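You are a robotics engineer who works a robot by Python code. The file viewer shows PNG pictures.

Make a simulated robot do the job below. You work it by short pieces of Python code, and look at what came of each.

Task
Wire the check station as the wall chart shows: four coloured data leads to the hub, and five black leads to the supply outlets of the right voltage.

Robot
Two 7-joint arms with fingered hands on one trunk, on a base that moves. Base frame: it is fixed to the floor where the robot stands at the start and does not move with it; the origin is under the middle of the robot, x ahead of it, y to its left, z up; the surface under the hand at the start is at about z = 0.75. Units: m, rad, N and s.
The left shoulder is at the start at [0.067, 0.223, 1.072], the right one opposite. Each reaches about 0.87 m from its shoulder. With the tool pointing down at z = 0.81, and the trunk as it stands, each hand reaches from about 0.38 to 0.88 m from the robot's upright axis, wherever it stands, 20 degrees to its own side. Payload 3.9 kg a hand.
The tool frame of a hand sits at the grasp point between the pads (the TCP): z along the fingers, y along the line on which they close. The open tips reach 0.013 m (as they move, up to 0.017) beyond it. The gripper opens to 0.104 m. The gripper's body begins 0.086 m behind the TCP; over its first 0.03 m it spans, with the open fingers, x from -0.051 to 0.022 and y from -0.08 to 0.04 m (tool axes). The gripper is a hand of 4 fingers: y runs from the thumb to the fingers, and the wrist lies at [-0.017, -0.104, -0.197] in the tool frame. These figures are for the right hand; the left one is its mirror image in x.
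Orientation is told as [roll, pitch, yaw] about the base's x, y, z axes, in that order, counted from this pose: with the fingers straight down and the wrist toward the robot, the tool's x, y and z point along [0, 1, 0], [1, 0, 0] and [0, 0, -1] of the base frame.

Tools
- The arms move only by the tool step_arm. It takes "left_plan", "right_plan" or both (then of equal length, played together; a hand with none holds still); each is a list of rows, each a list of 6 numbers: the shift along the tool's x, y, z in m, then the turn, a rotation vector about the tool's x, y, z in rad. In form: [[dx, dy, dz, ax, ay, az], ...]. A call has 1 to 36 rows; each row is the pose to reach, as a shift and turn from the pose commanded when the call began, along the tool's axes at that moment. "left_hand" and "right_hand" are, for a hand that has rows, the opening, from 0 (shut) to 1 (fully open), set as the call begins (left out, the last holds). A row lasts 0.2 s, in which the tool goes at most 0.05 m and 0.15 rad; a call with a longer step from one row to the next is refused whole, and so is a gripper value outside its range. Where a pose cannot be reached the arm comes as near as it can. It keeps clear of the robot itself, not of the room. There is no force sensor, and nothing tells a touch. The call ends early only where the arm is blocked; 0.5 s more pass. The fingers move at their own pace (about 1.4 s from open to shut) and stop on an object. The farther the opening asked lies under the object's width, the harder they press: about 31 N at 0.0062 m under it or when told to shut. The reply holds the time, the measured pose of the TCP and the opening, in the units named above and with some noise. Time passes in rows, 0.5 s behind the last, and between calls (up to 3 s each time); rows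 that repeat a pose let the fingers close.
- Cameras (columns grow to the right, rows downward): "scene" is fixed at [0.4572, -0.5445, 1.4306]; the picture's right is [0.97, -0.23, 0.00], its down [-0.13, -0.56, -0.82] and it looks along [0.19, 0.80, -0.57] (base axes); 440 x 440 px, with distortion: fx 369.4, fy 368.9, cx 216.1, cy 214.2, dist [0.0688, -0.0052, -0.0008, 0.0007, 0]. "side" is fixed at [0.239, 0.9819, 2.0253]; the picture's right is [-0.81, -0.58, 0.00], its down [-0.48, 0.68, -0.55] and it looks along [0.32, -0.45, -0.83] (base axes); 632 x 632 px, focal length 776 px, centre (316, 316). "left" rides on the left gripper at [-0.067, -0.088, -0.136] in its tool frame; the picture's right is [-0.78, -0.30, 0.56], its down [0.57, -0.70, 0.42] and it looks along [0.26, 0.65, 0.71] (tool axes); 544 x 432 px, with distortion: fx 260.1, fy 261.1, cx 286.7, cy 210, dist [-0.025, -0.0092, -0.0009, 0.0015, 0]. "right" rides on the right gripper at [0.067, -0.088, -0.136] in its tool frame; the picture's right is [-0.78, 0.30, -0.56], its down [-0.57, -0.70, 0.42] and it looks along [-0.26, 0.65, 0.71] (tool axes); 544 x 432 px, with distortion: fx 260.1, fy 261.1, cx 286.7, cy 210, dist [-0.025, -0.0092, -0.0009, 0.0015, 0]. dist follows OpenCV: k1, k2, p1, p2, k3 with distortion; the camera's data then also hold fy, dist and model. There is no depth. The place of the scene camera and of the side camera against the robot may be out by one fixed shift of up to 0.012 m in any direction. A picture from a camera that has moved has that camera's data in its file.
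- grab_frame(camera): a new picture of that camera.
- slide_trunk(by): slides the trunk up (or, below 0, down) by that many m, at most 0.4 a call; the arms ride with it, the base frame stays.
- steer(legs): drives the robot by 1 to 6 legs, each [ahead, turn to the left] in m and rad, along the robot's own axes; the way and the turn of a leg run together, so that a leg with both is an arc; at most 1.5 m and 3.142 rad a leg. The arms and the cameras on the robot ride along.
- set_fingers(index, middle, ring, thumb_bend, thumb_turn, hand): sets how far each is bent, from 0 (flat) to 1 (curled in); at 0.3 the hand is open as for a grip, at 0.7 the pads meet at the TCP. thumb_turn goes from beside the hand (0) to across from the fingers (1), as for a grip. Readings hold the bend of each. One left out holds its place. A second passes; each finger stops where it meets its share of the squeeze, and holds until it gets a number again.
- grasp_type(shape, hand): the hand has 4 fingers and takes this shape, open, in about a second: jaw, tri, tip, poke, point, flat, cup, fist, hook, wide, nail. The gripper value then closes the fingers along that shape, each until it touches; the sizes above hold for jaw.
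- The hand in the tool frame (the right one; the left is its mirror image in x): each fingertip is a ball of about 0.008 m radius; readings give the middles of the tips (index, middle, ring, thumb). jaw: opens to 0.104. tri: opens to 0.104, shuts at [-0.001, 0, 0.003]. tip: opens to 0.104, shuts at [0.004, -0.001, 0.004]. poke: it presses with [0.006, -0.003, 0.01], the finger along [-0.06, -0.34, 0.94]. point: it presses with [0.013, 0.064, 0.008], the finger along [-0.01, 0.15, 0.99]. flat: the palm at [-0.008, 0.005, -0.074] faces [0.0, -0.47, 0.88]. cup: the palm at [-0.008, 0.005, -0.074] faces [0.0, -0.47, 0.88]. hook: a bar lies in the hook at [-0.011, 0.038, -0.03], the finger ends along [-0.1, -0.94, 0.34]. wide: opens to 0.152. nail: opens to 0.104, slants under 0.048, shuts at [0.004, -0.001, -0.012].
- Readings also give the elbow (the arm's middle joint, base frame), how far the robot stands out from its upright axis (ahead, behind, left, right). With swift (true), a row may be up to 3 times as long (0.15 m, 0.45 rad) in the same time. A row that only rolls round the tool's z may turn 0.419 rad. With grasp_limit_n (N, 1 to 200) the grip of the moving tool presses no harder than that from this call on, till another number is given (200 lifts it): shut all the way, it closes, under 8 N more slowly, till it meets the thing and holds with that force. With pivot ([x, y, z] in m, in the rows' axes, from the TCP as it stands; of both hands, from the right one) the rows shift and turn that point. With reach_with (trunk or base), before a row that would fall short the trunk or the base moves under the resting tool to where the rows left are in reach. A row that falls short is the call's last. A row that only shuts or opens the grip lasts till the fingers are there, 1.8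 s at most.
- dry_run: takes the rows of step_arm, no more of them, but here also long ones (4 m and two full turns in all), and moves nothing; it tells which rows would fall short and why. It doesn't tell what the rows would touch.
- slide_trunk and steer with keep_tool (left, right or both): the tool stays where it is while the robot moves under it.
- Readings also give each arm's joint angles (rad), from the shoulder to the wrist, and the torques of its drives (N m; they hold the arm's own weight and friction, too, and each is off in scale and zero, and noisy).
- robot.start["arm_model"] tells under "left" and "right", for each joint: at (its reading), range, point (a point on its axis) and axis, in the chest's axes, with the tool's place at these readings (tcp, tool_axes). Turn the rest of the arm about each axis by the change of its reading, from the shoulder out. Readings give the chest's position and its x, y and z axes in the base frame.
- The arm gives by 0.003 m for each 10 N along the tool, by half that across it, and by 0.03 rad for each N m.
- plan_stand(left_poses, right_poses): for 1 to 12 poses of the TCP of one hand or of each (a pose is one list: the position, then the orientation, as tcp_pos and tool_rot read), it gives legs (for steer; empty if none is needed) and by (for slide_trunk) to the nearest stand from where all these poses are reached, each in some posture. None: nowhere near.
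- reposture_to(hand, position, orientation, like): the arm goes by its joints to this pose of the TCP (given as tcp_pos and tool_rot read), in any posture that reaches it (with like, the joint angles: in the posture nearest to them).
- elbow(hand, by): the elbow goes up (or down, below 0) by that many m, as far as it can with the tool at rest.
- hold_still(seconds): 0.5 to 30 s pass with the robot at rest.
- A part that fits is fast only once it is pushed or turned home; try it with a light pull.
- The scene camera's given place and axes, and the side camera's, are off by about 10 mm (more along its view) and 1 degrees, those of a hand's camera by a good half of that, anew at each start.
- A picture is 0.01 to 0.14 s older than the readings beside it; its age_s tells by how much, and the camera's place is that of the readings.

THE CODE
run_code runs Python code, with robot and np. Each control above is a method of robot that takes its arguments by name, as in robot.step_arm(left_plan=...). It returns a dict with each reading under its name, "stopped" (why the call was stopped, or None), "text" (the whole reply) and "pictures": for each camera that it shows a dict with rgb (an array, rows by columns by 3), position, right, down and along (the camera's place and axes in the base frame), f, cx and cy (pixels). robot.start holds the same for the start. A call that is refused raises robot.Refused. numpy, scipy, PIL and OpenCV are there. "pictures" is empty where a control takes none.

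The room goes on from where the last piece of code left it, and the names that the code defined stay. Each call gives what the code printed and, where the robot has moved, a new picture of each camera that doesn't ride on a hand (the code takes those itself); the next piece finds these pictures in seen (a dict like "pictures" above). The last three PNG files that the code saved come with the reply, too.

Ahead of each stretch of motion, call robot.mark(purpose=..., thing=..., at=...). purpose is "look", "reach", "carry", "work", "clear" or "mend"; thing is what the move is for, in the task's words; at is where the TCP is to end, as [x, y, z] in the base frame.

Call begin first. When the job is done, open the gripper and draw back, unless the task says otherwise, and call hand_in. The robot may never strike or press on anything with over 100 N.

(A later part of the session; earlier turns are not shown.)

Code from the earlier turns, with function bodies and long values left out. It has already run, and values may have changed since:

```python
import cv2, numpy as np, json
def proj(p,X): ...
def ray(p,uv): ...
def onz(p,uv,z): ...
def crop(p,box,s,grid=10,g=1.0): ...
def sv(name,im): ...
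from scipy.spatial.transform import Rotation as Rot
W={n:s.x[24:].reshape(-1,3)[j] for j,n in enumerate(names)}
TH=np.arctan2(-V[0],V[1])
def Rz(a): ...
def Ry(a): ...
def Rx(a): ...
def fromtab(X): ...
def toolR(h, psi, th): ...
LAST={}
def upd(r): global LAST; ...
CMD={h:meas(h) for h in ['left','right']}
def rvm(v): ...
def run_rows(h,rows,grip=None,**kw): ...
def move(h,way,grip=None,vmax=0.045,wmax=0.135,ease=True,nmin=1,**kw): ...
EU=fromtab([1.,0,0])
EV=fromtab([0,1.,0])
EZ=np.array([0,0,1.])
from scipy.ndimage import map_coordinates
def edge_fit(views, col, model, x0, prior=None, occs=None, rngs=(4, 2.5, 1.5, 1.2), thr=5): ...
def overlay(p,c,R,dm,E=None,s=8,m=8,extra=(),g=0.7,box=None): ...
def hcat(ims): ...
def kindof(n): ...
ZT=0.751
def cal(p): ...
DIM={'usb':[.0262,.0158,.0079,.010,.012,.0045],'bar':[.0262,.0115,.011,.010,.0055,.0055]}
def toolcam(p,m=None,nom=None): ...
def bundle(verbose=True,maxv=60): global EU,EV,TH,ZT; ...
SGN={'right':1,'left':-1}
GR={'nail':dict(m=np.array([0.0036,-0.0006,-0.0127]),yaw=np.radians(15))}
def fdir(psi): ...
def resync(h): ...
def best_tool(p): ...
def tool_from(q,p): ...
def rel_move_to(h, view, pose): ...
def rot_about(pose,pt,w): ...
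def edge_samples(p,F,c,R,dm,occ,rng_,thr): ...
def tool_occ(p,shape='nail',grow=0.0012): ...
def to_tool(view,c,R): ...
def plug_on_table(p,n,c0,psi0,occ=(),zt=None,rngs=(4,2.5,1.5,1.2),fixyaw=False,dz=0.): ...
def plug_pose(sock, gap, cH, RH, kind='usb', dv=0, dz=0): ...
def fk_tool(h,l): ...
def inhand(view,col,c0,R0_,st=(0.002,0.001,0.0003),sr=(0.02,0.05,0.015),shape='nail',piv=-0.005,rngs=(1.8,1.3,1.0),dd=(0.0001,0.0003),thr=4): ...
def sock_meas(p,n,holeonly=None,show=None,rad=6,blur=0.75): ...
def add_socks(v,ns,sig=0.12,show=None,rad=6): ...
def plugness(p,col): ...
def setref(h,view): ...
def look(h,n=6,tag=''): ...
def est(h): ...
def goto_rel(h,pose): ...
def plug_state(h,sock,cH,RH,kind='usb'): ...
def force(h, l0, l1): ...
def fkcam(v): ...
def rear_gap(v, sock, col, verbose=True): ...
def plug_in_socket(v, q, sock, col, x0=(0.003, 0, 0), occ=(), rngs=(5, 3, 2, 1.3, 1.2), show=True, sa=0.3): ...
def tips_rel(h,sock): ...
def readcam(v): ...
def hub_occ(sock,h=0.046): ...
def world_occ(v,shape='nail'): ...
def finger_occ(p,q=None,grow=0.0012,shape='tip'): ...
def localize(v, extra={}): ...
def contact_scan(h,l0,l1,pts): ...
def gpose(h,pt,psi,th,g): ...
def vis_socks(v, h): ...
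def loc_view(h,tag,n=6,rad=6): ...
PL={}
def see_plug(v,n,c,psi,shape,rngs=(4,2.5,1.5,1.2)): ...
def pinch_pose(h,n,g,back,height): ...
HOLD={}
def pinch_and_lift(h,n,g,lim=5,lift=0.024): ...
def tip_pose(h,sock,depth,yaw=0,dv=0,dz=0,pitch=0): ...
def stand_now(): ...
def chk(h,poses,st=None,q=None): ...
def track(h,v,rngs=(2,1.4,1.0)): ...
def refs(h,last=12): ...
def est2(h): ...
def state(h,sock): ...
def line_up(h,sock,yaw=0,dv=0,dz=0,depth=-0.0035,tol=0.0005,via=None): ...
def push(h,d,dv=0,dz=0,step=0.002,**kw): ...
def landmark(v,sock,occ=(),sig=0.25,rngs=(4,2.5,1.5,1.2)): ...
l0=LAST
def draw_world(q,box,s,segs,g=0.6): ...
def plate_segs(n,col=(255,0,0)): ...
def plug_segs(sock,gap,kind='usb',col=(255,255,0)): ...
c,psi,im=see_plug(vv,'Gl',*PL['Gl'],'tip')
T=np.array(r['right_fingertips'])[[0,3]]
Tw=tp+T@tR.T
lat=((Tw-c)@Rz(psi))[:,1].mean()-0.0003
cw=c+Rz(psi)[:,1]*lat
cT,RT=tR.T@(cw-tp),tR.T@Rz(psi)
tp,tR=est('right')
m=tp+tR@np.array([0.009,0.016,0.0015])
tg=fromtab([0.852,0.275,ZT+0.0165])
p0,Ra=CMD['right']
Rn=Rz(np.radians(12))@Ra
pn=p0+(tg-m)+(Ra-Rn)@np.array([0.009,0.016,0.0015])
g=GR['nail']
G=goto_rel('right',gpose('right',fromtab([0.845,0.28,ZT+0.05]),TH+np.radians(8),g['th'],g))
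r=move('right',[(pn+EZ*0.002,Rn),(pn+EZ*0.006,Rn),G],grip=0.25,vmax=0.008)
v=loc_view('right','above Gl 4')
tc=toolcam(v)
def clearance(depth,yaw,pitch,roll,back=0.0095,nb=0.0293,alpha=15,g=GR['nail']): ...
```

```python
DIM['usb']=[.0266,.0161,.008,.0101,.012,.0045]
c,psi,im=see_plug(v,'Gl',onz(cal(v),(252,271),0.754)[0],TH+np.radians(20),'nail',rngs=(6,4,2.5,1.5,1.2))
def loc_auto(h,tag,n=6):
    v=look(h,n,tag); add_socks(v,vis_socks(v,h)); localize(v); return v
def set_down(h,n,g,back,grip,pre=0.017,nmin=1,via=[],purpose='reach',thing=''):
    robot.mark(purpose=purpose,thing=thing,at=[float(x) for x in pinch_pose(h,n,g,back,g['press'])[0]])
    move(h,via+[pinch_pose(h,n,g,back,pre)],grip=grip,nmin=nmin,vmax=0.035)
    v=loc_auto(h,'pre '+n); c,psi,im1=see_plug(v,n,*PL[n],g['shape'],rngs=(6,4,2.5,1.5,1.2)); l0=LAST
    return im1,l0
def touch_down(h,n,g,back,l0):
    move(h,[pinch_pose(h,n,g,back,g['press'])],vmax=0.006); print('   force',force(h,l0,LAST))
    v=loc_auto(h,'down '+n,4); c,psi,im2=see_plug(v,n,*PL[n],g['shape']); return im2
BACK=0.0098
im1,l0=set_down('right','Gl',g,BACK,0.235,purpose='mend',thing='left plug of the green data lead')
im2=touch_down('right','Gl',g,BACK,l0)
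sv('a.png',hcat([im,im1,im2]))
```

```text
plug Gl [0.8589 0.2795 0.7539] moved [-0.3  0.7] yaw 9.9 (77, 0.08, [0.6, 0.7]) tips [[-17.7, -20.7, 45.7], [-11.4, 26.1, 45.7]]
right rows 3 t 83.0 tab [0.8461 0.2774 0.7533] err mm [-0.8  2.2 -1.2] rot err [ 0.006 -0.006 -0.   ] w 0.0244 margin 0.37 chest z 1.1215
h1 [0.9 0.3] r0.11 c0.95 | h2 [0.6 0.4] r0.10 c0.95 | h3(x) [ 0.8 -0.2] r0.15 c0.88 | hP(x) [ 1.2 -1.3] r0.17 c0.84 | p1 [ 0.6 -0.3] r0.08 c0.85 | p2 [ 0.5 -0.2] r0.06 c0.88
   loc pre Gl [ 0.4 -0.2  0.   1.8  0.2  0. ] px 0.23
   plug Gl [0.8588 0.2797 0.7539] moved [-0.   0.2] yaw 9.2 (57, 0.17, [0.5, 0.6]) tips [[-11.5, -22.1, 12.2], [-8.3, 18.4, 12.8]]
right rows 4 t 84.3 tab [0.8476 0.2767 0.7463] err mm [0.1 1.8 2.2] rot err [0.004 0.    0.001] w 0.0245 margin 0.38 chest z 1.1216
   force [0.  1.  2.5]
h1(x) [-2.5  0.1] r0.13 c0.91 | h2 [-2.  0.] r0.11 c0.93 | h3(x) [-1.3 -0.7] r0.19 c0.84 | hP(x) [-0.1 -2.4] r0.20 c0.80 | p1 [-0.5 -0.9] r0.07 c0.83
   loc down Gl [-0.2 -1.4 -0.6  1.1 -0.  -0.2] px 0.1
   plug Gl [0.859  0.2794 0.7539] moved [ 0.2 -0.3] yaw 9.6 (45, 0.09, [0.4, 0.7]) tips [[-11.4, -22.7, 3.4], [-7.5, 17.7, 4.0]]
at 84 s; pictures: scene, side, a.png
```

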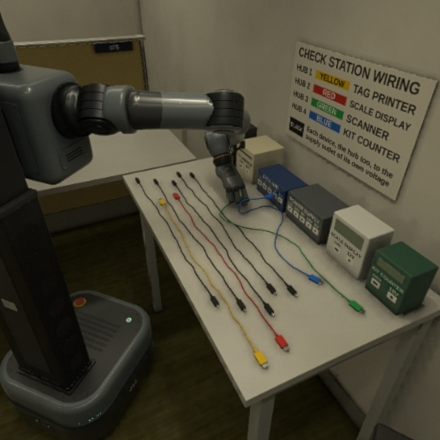

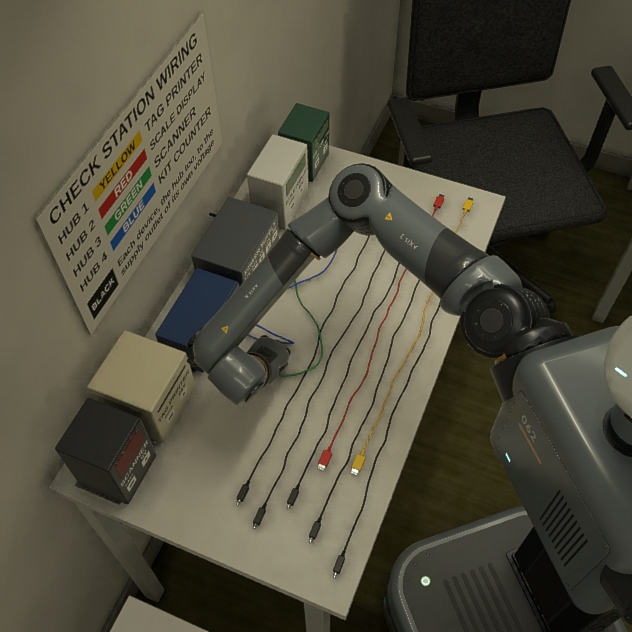

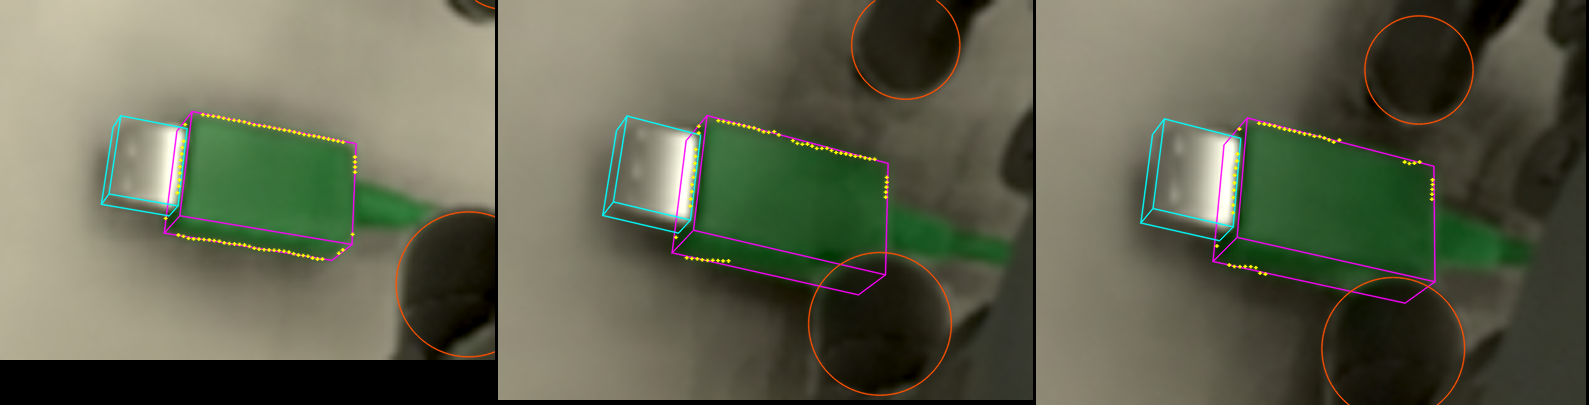

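```python
_ef=edge_fit
def edge_fit(views,col,model,x0,prior=None,occs=None,rngs=(4,2.5,1.5,1.2),thr=5):
    p=views[0]; u,v_=np.clip(proj(p,model(np.array(x0,float),0)[0])[0].astype(int),[12,12],[p['rgb'].shape[1]-12,p['rgb'].shape[0]-12])
    br=np.percentile(p['rgb'][max(0,v_-25):v_+25,max(0,u-30):u+30].mean(2),70)
    return _ef(views,col,model,x0,prior,occs,rngs,min(thr,max(1.5,br*0.045)))
def pinch_and_lift(h,n,g,lim=5,lift=0.024):
    r=run_rows(h,[[0.]*6],grip=0,grasp_limit_n=lim)
    v=loc_auto(h,'pinch '+n); c,psi,im=see_plug(v,n,*PL[n],g['shape'],rngs=(6,4,2.5,1.5,1.2)); cT,RT=to_tool(v,c,Rz(psi))
    c1,R1,_=inhand(v,n[0],cT,RT,shape=g['shape'],dd=(0.0005,0.0005),piv=-0.009)
    r=move(h,[(CMD[h][0]+[0,0,lift],CMD[h][1])],vmax=0.008,ease=False)
    v2=look(h,6,'lift '+n); c2,R2,im2=inhand(v2,n[0],cT,RT,shape=g['shape'],dd=(0.0005,0.0005),piv=-0.009,rngs=(2.5,1.8,1.2))
    HOLD[h]=dict(n=n,cT=cT,RT=RT,c1=c1,R1=R1,c=cT,R=RT,g=g,ref=v,views=[v,v2])
    return hcat([im,im2,crop(v2,(243,215,330,295),5,0,0.6)])
robot.mark(purpose='carry',thing='left plug of the green data lead to hub socket 3',at=[float(x) for x in W['h3']-0.03*EU])
sv('a.png',pinch_and_lift('right','Gl',g))
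```

```text
right rows 1 t 85.6 tab [0.8475 0.2759 0.7453] err mm [0.  1.  1.2] rot err [0.004 0.    0.001] w 0.0144 margin 0.38 chest z 1.1215
h1 [0.1 0.3] r0.12 c0.94 | h2 [-0.1  0.6] r0.11 c0.93 | h3(x) [ 0.2 -0.1] r0.20 c0.85 | hP(x) [ 0.8 -1.6] r0.23 c0.79 | p1 [ 0.1 -0.1] r0.07 c0.92
   loc pinch Gl [ 0.1 -0.2  0.2  1.3  0.  -0.1] px 0.29
   plug Gl [0.859  0.2787 0.7539] moved [-0.  -0.7] yaw 12.4 (50, 0.12, [0.7, 0.5]) tips [[-11.0, -13.5, 3.9], [-6.8, 16.5, 4.4]]
pinch Gl shift mm [-0.04 -0.05  0.01] rot deg [-0.1  0.6 -0.1] dim [0.1 0. ] [(48, 0.11)] tip moved [-0.08 -0.1  -0.35]
right rows 4 t 86.9 tab [0.8473 0.2754 0.7679] err mm [-0.1  0.4 -0.2] rot err [ 0.001 -0.     0.002] w 0.0125 margin 0.34 chest z 1.1215
lift Gl shift mm [-0.12  1.24 -0.01] rot deg [0.1 1.5 0.3] dim [ 0. -0.] [(57, 0.08)] tip moved [-0.21  1.4  -0.88]
at 87 s; pictures: scene, side, a.png
```

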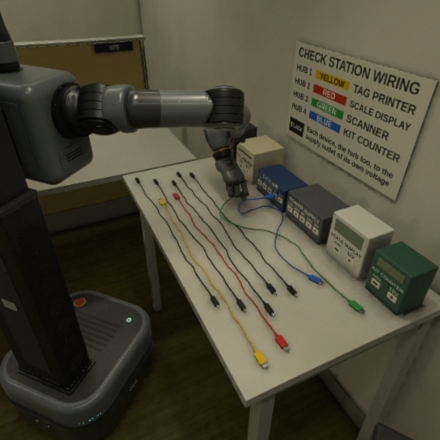

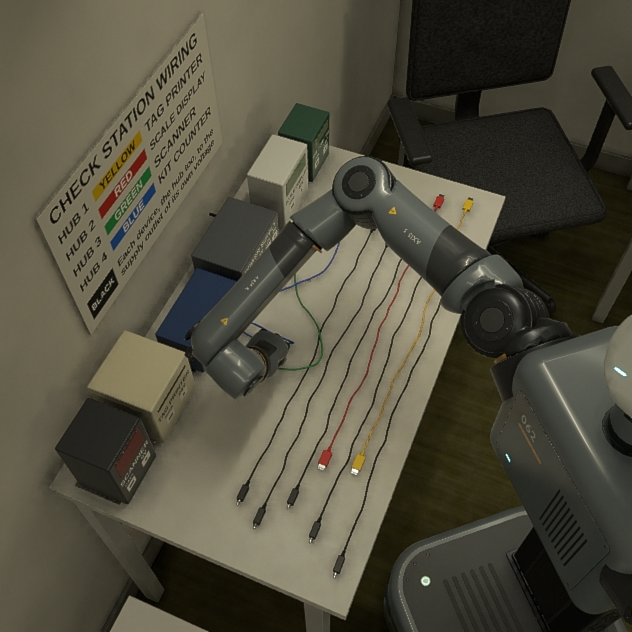

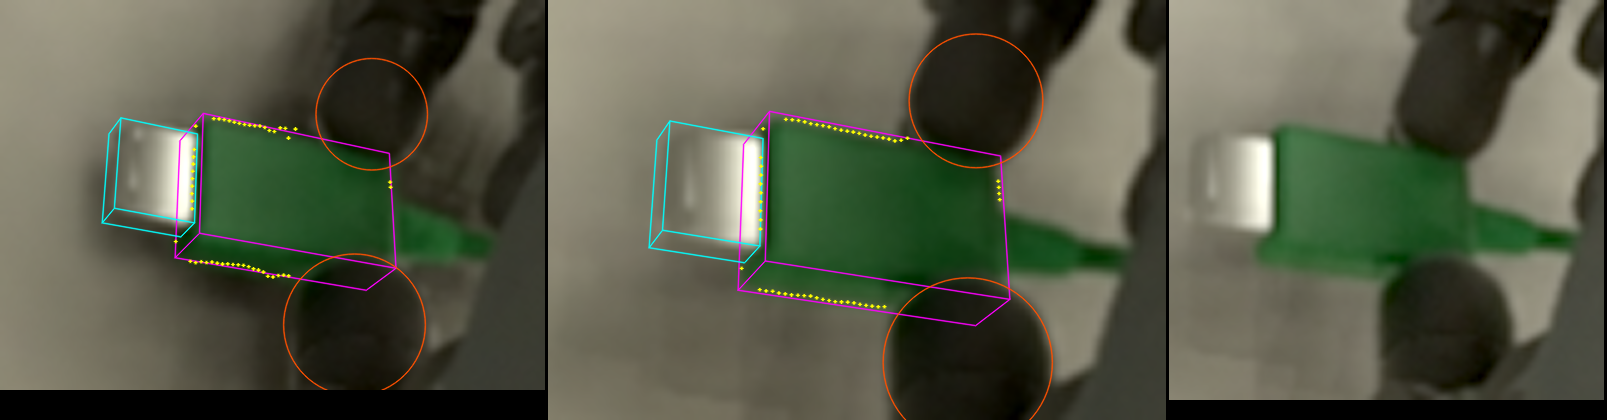

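```python
def tip_pose(h,sock,depth,ang=(0,0,0),dv=0,dz=0):
    H=HOLD[h]; dm=DIM[kindof(H['n'])]; Rp=Rz(TH+np.radians(ang[0]))@Ry(np.radians(ang[1]))@Rx(np.radians(ang[2]))
    c=W[sock]+EV*dv+EZ*dz+Rp[:,0]*(depth-dm[0]/2-dm[3])+(EV*0 if depth>-0.02 else 0); R=Rp@H['R'].T
    return c-R@H['c'],R
def retrack(h,v,rngs=(2.5,1.8,1.2),kp=0.5):
    H=HOLD[h]; c,R,im=track(h,v,rngs)
    # change since the table picture; the badly seen pitch is taken in part, the tip stays on its ray
    dR=Rot.from_matrix(H['R1'].T@R).as_rotvec(); dm=DIM[kindof(H['n'])]; L=dm[0]/2+dm[3]
    tip=c+R[:,0]*L+(H['cT']+H['RT'][:,0]*L-H['c1']-H['R1'][:,0]*L)
    d=tip-toolcam(v)['position']; d/=np.linalg.norm(d); dz=dR[1]*(1-kp)*(L+0.009); sh=d*dz/(d@H['RT'][:,2]); tip=tip+sh
    Rn=H['RT']@rvm([dR[0],dR[1]*kp,dR[2]+(sh@H['RT'][:,1])/(L+0.009)]); H['R']=Rn; H['c']=tip-Rn[:,0]*L
    print('   in hand: tip moved',np.round(H['RT'].T@(tip-H['cT']-H['RT'][:,0]*L)*1e3,2)); return im
def line_up(h,sock,ang=(0,0,0),depth=-0.0045,via=[],vmax=0.02,**kw):
    move(h,via+[goto_rel(h,tip_pose(h,sock,depth,ang))],vmax=vmax,**kw); return state(h,sock)
H=HOLD['right']; retrack('right',H['views'][1])
ANG=(-8,3,-2)
robot.mark(purpose='carry',thing='left plug of the green data lead to hub socket 3',at=[float(x) for x in tip_pose('right','h3',0.007,ANG)[0]])
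G=goto_rel('right',tip_pose('right','h3',-0.04,ANG,dv=0.004,dz=0.008))
e=line_up('right','h3',ANG,depth=-0.007,via=[G],vmax=0.014,grip=0,grasp_limit_n=13)
va=look('right',6,'at h3'); im=retrack('right',va); e=state('right','h3'); l0=LAST
sv('a.png',hcat([crop(va,(235,180,335,300),6,10,0.6),im]))
```

```text
lift Gl shift mm [-0.12  1.24 -0.01] rot deg [0.1 1.5 0.3] dim [ 0. -0.] [(57, 0.08)] tip moved [-0.21  1.4  -0.88]
   in hand: tip moved [-0.05  1.63 -0.27]
right rows 7 t 88.7 tab [0.8972 0.2412 0.783 ] err mm [-0.7  0.6 -0.3] rot err [ 0.007 -0.004  0.004] w 0.0114 margin 0.23 chest z 1.1215
   tip depth -6.7 lat 0.83 up 0.69 rpy [-1.7  2.8 -8.1] read-fk [-0.4  1.2  0.1]
at h3 shift mm [-0.75  1.42 -0.02] rot deg [ 0.2 -1.5  0.2] dim [-1.7 -0.1] [(44, 0.06)] tip moved [-0.68  1.53  0.84]
   in hand: tip moved [-0.79  1.31  0.58]
   tip depth -7.4 lat 0.65 up 1.58 rpy [-1.5  1.2 -9. ] read-fk [-0.4  1.2  0.1]
at 89 s; pictures: scene, side, a.png
```

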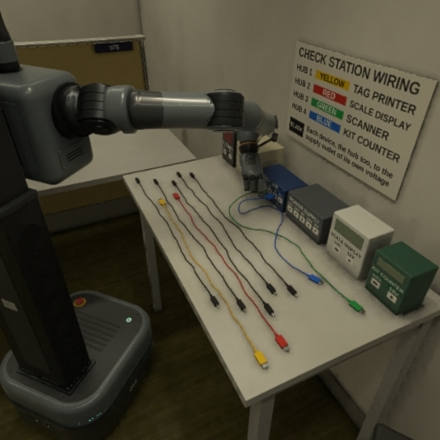

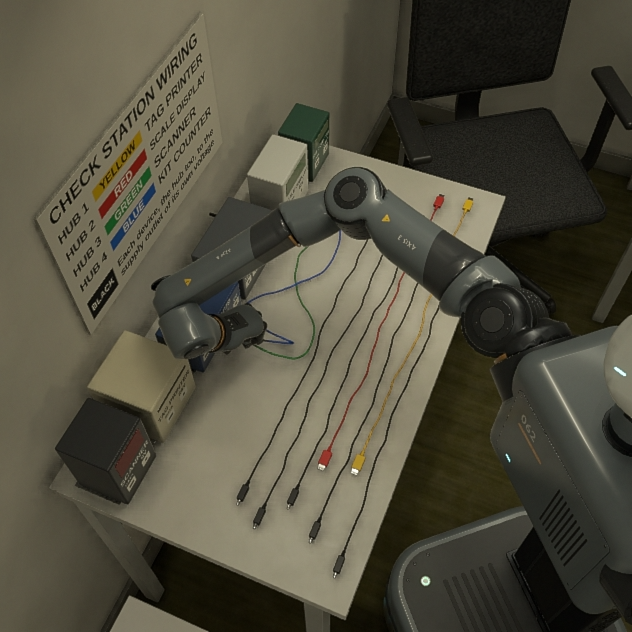

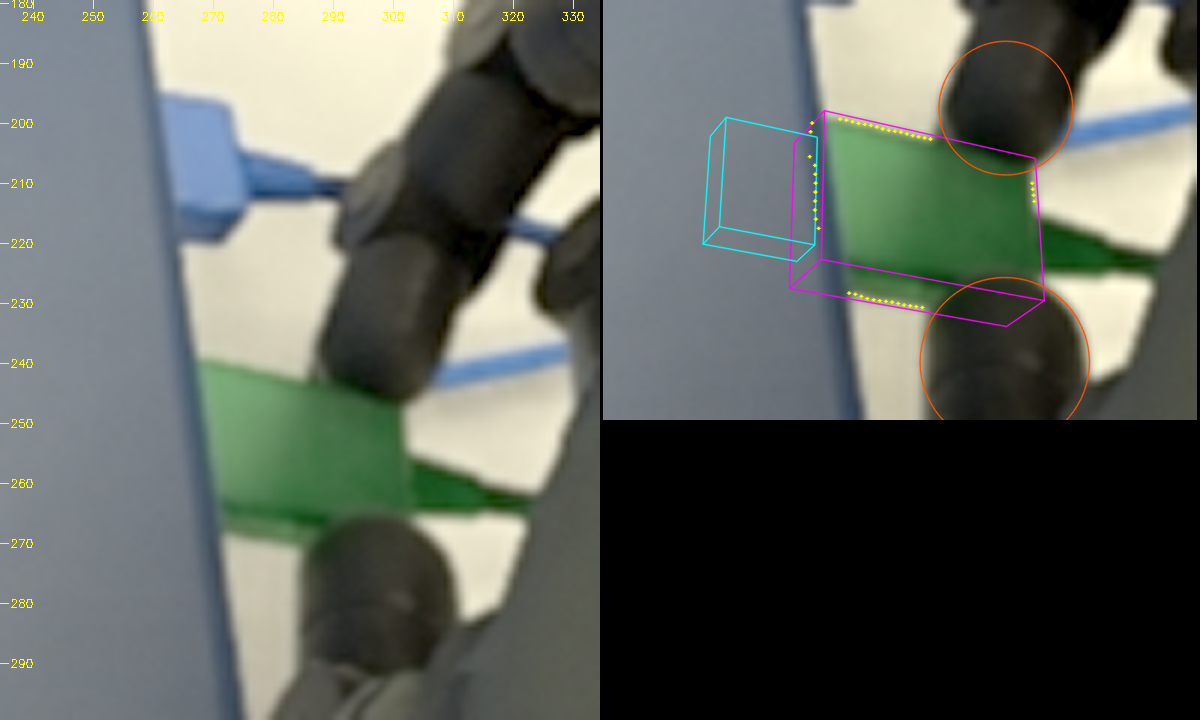

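```python
retrack('right',H['views'][1]); e=state('right','h3')
def axis_of(ang): return (Rz(TH+np.radians(ang[0]))@Ry(np.radians(ang[1])))[:,0]
def rear_u(v,sock,col,ang=(0,0,0),q=None,lo=0.022,hi=0.046):
    # distance of the plug's rear face from the socket, along the plug
    q=q or fkcam(v); dm=DIM[kindof(col)]; F=plugness(v,col); s=SGN[v['hand']]; gs=np.arange(lo,hi,0.0001); sc=np.zeros(len(gs))
    Rp=Rz(TH+np.radians(ang[0]))@Ry(np.radians(ang[1])); ys=-s*(np.linspace(0.0038,0.006,4) if dm[4]>0.008 else np.linspace(0.003,0.0042,3))
    for y in ys:
        X=W[sock]+Rp[:,1]*y+Rp[:,2]*(dm[2]/2-0.0006)-Rp[:,0]*gs[:,None]
        sc+=map_coordinates(F,proj(q,X+Rp[:,0]*0.0003).T[::-1],order=3,prefilter=False)-map_coordinates(F,proj(q,X-Rp[:,0]*0.0003).T[::-1],order=3,prefilter=False)
    return round(float(gs[sc.argmax()]*1e3),1),int(sc.max()/len(ys))
print(rear_u(va,'h3','G',ANG),rear_u(va,'h4','B'))
robot.mark(purpose='work',thing='press the green data lead into hub socket 3',at=[float(x) for x in tip_pose('right','h3',0.007,ANG)[0]])
def slide(h,d,ang,dv=0,dz=0,step=0.0025,**kw):
    return move(h,[(CMD[h][0]+axis_of(ang)*d+EV*dv+EZ*dz,CMD[h][1])],vmax=step,ease=False,**kw)
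slide('right',0.0112,ANG,0,-0.0003); e=state('right','h3'); print(force('right',l0,LAST))
vb=look('right',4,'in h3'); print(rear_u(vb,'h3','G',ANG),rear_u(vb,'h4','B'))
sv('a.png',hcat([crop(x,(255,180,335,300),6,10,0.6) for x in (va,vb)]))
```

```text
lift Gl shift mm [-0.12  1.28 -0.01] rot deg [0.  1.5 0.3] dim [ 0. -0.] [(57, 0.08)] tip moved [-0.21  1.44 -0.87]
   in hand: tip moved [-0.05  1.66 -0.27]
   tip depth -6.7 lat 0.86 up 0.69 rpy [-1.7  2.8 -8.1] read-fk [-0.4  1.2  0.1]
(43.6, 21) (30.0, 17)
right rows 5 t 90.2 tab [0.9079 0.2395 0.7821] err mm [-1.1  0.5 -0.3] rot err [ 0.006 -0.005  0.004] w 0.0113 margin 0.23 chest z 1.1215
   tip depth 3.1 lat -0.70 up -0.55 rpy [-1.8  2.7 -8.1] read-fk [0.5 1.1 0.4]
[-2.9 -0.2 -0.5]
(34.4, 21) (30.1, 17)
at 90 s; pictures: scene, side, a.png
```

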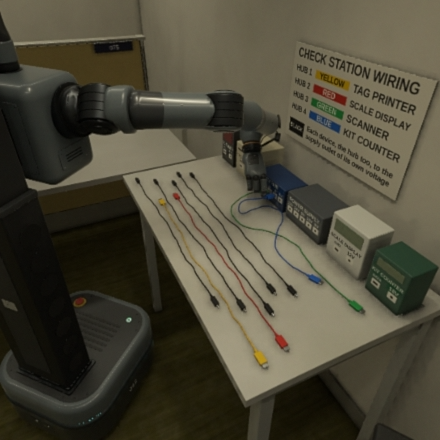

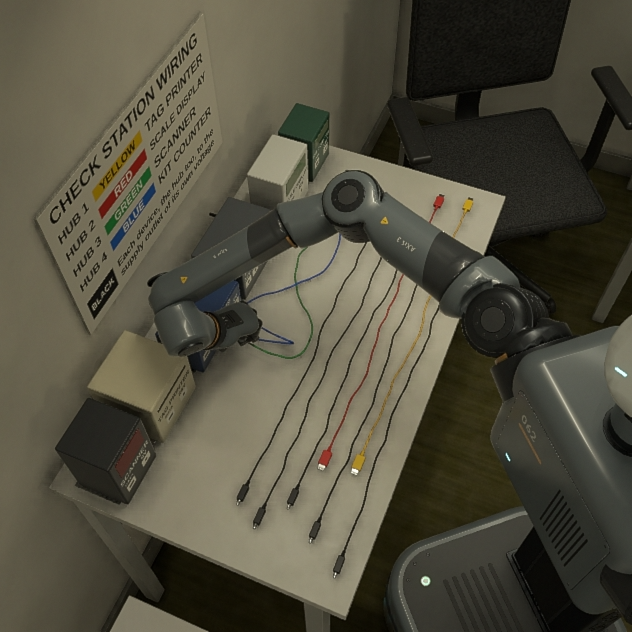

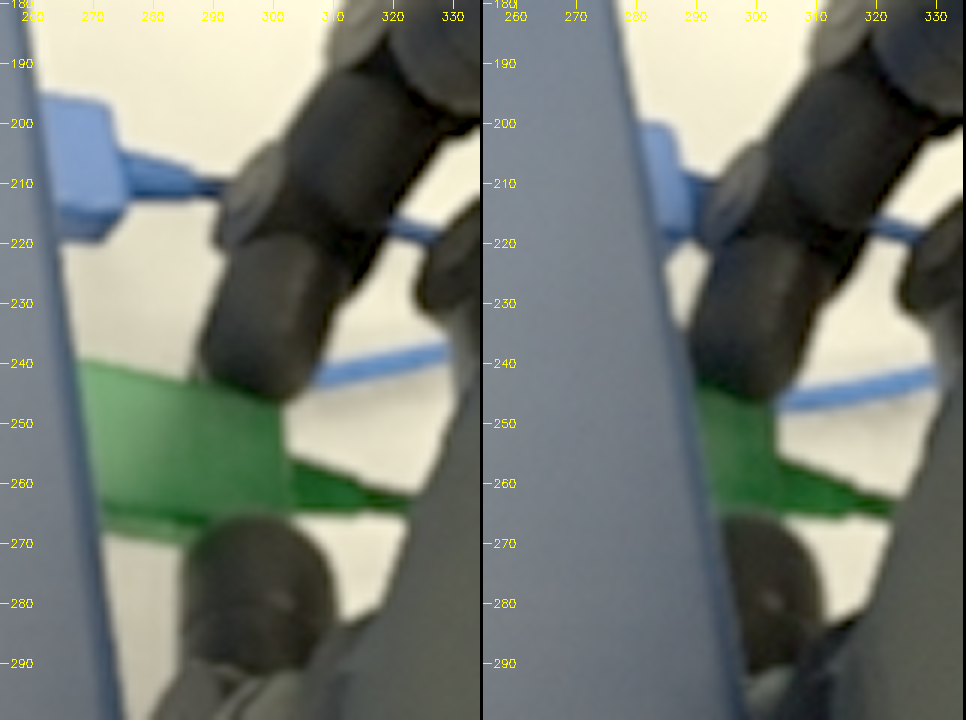

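```python
slide('right',0.005,ANG,-0.0005,0.0005,step=0.00125,grip=0,grasp_limit_n=26); e=state('right','h3'); print(force('right',l0,LAST),LAST['right_fingertips'])
vc=look('right',4,'in2 h3'); print(rear_u(vc,'h3','G',ANG),rear_u(vc,'h4','B'))
sv('a.png',hcat([crop(x,(255,180,335,300),6,10,0.6) for x in (vb,vc)]))
```

```text
right rows 5 t 91.6 tab [0.9127 0.2394 0.7835] err mm [-1.2  1.6  0.9] rot err [ 0.004 -0.004  0.002] w 0.0093 margin 0.23 chest z 1.1221
   tip depth 6.2 lat -0.01 up 0.74 rpy [-1.8  2.7 -8.2] read-fk [2.2 0.3 0.5]
[-7.   0.8  1.5] [[0.0074, 0.0114, -0.0108], [-0.0104, -0.0017, -0.0575], [-0.0302, -0.0048, -0.0636], [-0.0018, -0.0154, -0.0147]]
(34.3, 18) (29.8, 19)
at 92 s; pictures: scene, side, a.png
```

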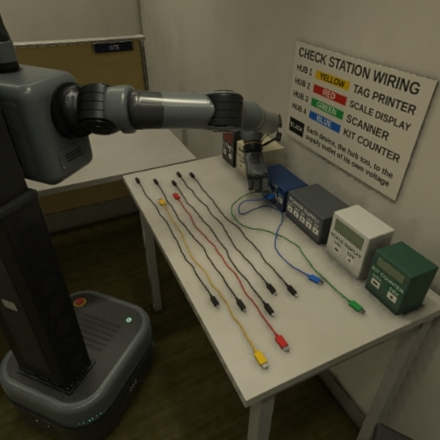

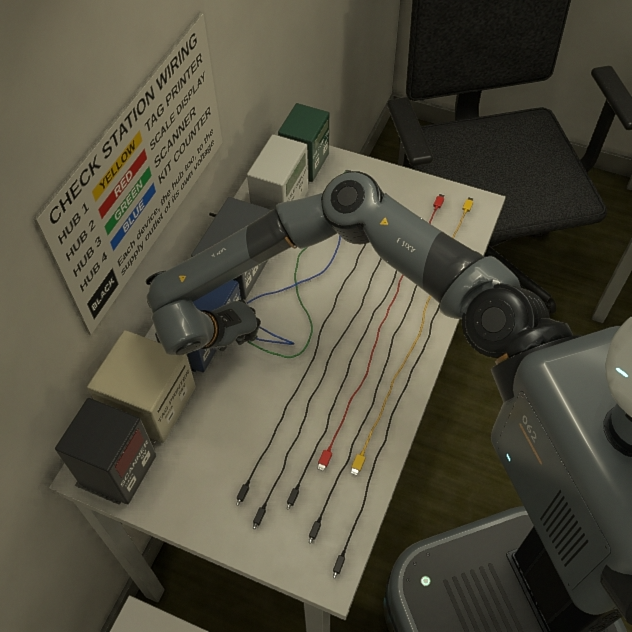

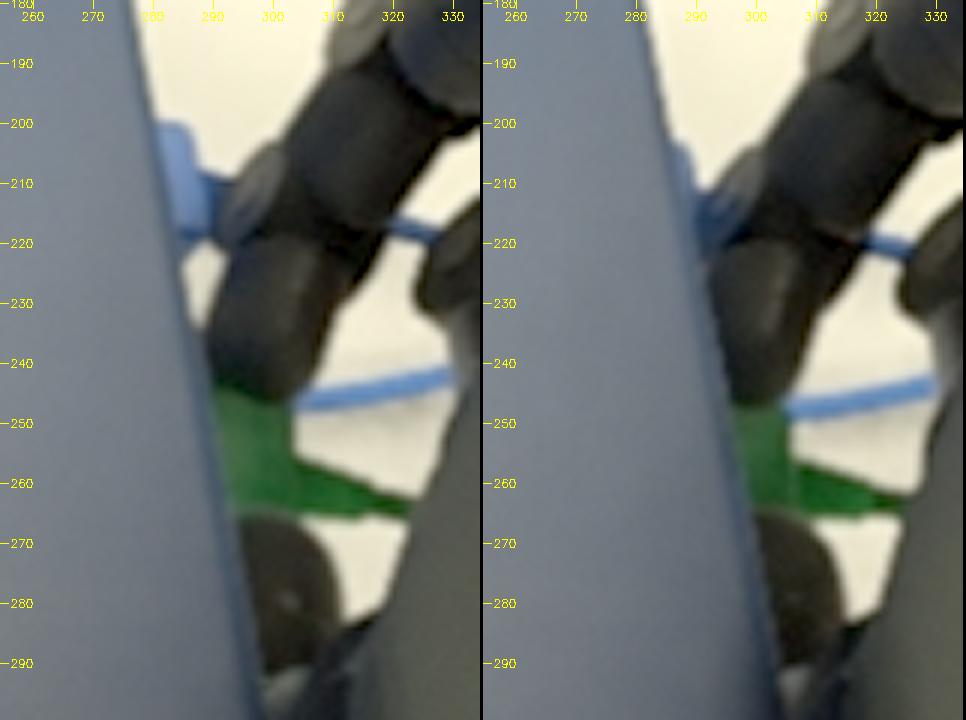

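```python
slide('right',0.0055,ANG,-0.0018,-0.0004,step=0.0014); e=state('right','h3'); print(force('right',l0,LAST),LAST['right_fingertips'])
vd=look('right',4,'in3 h3'); print(rear_u(vd,'h3','G',ANG),rear_u(vd,'h4','B'))
sv('a.png',hcat([crop(x,(255,180,335,300),6,10,0.6) for x in (vc,vd)]))
```

```text
right rows 5 t 92.8 tab [0.914  0.2371 0.7839] err mm [-5.4  1.8  2. ] rot err [ 0.003 -0.005  0.003] w 0.0094 margin 0.23 chest z 1.1223
   tip depth 7.9 lat -1.02 up 0.80 rpy [-1.8  2.9 -8. ] read-fk [ 1.8 -0.9  0.8]
[-11.4   0.6   2.5] [[0.0081, 0.0104, -0.0119], [-0.0104, -0.0017, -0.0575], [-0.0302, -0.0048, -0.0636], [-0.0026, -0.0135, -0.0147]]
(33.8, 7) (28.9, 17)
at 93 s; pictures: scene, side, a.png
```

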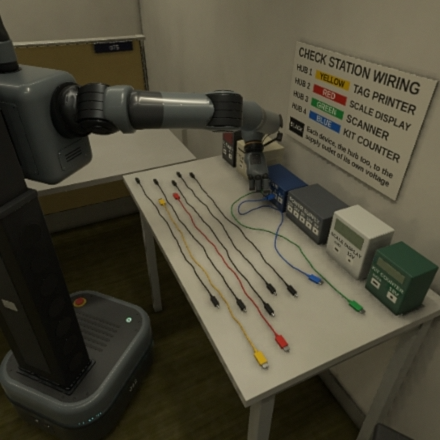

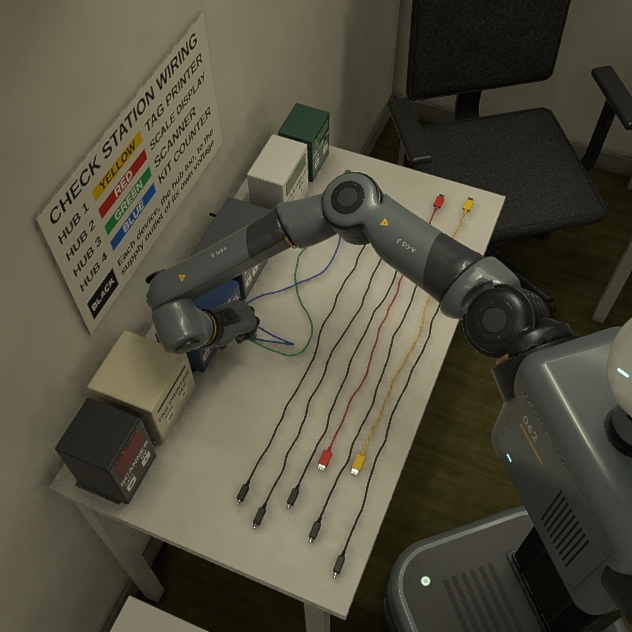

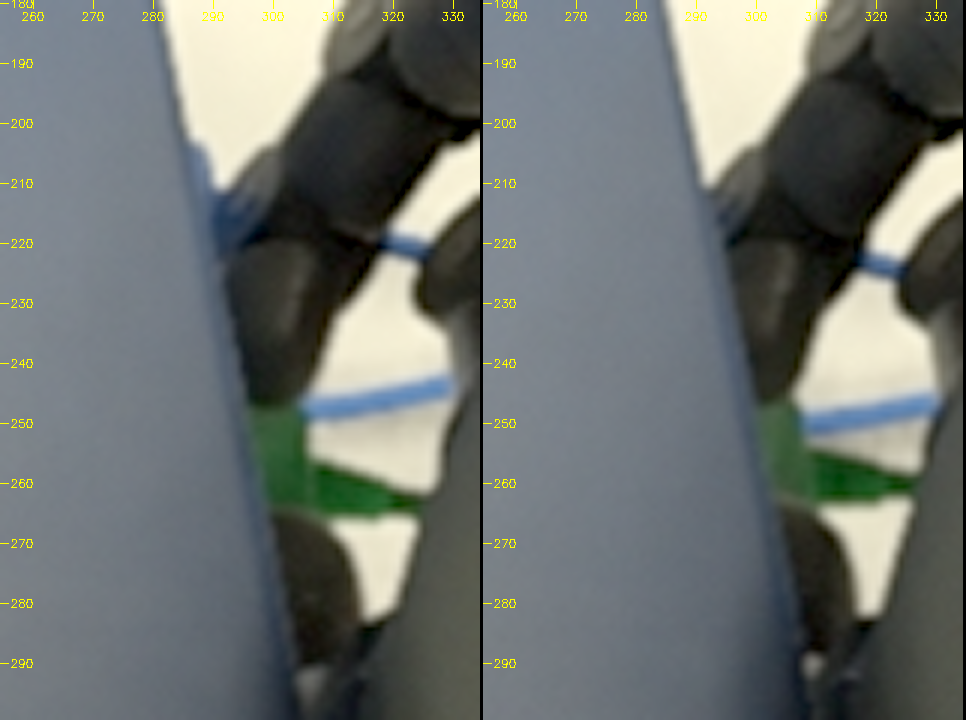

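```python
robot.mark(purpose='mend',thing='left plug of the green data lead',at=[float(x) for x in fromtab([0.85,0.275,0.745])])
p0,Ra=CMD['right']; ax=axis_of(ANG)
g=GR['nail']; PS_=TH+np.radians(6)
G=gpose('right',fromtab([0.853,0.275,ZT+0.02]),PS_,g['th'],g)
off=np.array([0.,0,0])
r=move('right',[(p0-ax*0.024+EV*0.002,Ra),(p0-ax*0.045+EV*0.012,Ra),G],vmax=0.014,grip=0,grasp_limit_n=13)
v=loc_auto('right','out h3'); 
c2,R2,im=inhand(v,'G',H['cT']-H['RT'][:,0]*0.002,H['RT'],dd=(0.0005,0.0005),piv=-0.009,rngs=(5,3,2,1.2),sr=(0.1,0.08,0.05))
print(r['right_fingertips'])
sv('a.png',hcat([crop(H['views'][1],(243,215,330,295),6,10,0.6),crop(v,(243,215,330,295),6,10,0.6),im]))
```

```text
right rows 8 t 94.8 tab [0.8495 0.2732 0.7574] err mm [-0.9  0.7  0.4] rot err [ 0.006 -0.001  0.003] w 0.0105 margin 0.37 chest z 1.1238
h1(x) [-0.2  1.9] r0.14 c0.93 | h2 [-0.3  1.8] r0.12 c0.91 | h3(x) [0.3 0.5] r0.16 c0.84 | hP(x) [ 0.7 -1.1] r0.14 c0.85
   loc out h3 [ 0.4 -0.7  0.3 -0.6 -0.1  0.3] px 0.05
out h3 shift mm [ 1.3   0.95 -0.04] rot deg [ 2.4  1.8 -7.5] dim [-0.1 -0.3] [(50, 0.13)] tip moved [ 0.93 -3.13 -1.12]
[[0.0072, 0.0107, -0.0113], [-0.0104, -0.0017, -0.0575], [-0.0302, -0.0048, -0.0636], [0.001, -0.0167, -0.0125]]
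at 95 s; pictures: scene, side, a.png
```

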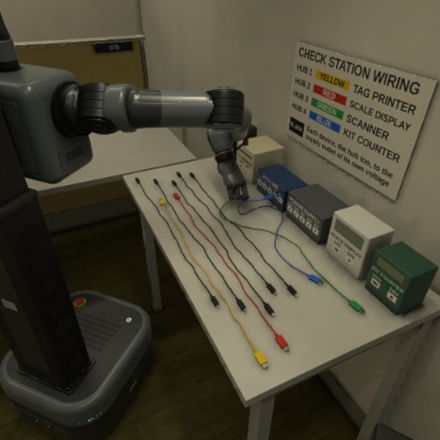

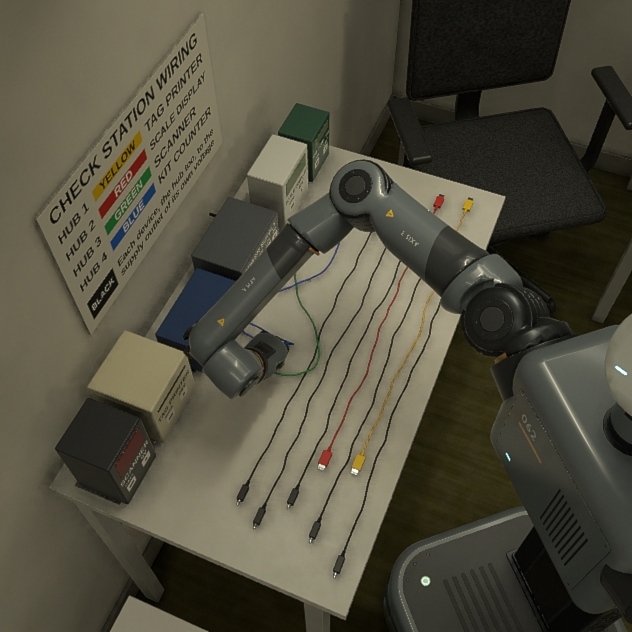

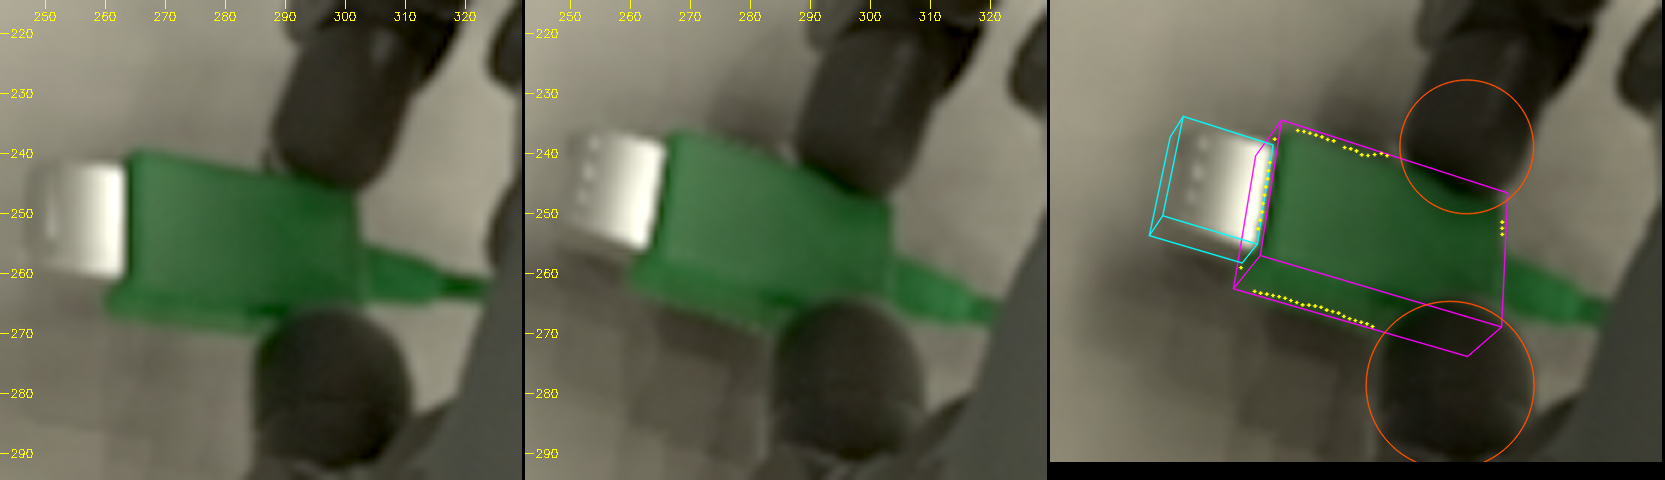

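```python
import inspect
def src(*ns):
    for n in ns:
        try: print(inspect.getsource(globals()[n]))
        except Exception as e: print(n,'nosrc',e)
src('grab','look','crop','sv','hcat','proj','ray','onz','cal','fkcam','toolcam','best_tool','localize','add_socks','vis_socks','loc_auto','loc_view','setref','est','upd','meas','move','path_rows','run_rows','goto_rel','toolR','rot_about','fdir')
```

```text
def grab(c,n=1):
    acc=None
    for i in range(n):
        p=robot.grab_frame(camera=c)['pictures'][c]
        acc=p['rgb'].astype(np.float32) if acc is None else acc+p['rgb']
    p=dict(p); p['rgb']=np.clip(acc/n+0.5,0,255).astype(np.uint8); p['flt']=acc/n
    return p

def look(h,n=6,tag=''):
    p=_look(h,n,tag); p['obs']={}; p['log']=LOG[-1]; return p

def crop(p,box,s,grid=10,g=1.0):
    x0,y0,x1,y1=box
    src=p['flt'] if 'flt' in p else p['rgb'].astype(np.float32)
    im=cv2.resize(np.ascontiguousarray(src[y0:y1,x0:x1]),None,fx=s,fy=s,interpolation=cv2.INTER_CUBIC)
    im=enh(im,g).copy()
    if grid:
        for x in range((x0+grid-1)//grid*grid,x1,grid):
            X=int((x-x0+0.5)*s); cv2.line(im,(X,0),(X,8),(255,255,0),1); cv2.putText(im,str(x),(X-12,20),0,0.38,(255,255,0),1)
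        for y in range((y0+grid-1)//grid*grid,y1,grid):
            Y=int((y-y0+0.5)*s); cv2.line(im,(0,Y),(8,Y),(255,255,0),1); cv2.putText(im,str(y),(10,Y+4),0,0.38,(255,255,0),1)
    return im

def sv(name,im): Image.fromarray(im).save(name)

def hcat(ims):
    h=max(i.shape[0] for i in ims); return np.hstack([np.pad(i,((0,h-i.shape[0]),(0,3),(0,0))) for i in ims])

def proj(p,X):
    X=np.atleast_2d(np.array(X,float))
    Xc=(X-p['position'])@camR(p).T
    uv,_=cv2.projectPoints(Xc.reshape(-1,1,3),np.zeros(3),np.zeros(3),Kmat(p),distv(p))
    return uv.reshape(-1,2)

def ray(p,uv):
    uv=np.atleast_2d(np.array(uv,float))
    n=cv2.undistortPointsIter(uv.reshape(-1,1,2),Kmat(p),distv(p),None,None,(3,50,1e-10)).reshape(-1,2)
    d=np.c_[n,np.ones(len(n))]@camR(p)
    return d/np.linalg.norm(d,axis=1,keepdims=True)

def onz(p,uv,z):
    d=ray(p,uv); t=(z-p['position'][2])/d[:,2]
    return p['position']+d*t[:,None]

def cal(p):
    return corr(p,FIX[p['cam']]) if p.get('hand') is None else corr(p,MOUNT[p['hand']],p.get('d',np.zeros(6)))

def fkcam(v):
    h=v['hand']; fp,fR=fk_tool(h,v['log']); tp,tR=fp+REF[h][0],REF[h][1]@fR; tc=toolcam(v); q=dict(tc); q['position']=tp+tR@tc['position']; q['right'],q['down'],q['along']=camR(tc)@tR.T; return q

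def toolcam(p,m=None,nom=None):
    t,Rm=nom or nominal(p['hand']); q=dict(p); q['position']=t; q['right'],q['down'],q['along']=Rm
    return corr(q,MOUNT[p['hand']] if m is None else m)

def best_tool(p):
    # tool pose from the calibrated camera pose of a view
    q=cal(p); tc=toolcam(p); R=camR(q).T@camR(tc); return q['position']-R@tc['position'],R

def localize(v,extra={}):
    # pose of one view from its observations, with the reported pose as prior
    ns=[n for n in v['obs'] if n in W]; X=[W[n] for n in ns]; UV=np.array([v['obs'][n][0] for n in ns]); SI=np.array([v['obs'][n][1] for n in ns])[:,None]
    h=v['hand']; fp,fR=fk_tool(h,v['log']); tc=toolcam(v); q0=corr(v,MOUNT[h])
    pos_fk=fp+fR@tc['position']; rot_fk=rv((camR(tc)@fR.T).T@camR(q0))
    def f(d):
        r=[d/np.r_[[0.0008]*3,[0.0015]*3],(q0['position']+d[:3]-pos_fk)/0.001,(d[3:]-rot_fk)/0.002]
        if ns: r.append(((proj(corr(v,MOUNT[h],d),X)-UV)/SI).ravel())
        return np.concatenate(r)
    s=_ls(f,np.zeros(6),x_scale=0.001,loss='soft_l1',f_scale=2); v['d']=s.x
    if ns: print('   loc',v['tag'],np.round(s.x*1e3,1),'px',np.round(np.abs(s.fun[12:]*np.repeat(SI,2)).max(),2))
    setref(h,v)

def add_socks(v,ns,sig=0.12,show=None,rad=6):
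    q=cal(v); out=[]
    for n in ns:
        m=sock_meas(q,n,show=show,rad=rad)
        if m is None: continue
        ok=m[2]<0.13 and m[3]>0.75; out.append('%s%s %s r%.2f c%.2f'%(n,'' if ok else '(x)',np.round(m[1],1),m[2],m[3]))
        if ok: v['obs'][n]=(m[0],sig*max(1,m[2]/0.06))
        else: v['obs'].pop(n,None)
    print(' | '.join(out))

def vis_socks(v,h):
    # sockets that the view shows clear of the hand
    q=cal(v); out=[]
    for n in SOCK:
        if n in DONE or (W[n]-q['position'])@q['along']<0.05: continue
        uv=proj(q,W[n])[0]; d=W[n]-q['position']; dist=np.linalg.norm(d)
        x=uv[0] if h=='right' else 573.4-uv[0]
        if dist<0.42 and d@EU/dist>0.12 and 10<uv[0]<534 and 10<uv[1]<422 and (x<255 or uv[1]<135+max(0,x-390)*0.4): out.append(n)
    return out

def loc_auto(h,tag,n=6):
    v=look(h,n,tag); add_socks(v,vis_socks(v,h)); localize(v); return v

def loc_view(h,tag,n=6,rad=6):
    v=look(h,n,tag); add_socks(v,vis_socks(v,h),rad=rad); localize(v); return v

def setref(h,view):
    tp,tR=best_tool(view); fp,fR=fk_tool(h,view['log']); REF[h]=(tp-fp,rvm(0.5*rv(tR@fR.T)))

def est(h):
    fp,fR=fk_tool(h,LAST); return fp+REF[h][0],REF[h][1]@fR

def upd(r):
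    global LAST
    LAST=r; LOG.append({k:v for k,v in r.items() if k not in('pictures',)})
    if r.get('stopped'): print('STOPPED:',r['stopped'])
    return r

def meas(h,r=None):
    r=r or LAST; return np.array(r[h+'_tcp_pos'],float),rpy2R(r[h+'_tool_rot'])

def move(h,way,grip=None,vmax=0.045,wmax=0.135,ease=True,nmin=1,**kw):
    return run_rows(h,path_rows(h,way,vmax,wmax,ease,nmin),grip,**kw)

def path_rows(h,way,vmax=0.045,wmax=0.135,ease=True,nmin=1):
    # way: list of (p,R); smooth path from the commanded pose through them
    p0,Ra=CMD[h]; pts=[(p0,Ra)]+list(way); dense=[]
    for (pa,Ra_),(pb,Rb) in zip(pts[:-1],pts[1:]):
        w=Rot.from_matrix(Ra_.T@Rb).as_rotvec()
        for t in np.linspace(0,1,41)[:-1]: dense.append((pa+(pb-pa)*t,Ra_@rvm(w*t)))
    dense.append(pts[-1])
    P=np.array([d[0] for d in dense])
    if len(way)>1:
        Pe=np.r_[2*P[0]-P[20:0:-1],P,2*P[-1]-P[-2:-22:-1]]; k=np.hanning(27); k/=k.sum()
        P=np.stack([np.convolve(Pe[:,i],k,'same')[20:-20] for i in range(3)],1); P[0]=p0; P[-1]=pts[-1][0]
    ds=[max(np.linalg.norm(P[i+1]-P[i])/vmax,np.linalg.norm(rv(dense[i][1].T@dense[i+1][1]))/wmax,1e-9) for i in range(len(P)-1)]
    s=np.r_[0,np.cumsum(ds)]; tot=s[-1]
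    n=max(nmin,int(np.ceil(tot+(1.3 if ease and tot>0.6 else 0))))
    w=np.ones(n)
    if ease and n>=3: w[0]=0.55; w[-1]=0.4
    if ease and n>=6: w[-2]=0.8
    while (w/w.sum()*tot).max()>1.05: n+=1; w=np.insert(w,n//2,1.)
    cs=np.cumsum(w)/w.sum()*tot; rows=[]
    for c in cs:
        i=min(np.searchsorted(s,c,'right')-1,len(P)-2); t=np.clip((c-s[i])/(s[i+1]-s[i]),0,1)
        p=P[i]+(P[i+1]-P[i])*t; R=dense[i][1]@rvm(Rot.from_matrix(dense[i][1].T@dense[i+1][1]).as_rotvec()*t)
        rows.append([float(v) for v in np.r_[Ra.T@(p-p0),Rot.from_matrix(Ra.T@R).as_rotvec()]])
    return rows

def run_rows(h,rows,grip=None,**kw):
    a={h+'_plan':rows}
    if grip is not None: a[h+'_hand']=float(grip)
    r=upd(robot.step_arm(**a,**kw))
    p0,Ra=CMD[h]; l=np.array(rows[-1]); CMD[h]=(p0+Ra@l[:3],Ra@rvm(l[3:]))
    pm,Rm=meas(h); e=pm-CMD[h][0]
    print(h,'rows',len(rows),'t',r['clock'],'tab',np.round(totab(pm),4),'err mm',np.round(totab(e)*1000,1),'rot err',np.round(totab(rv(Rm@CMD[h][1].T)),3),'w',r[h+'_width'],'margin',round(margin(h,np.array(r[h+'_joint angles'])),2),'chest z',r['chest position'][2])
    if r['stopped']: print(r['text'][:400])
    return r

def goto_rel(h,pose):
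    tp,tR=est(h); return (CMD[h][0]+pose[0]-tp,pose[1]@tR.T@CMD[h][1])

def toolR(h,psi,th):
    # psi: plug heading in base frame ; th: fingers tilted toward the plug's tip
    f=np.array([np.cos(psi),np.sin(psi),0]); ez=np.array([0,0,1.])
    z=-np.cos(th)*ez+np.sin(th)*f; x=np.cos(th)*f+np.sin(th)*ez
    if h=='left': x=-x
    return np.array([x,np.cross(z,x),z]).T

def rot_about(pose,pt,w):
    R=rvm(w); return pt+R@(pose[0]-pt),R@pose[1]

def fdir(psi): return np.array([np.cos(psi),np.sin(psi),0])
at 95 s; pictures: none, as the robot has not moved
```

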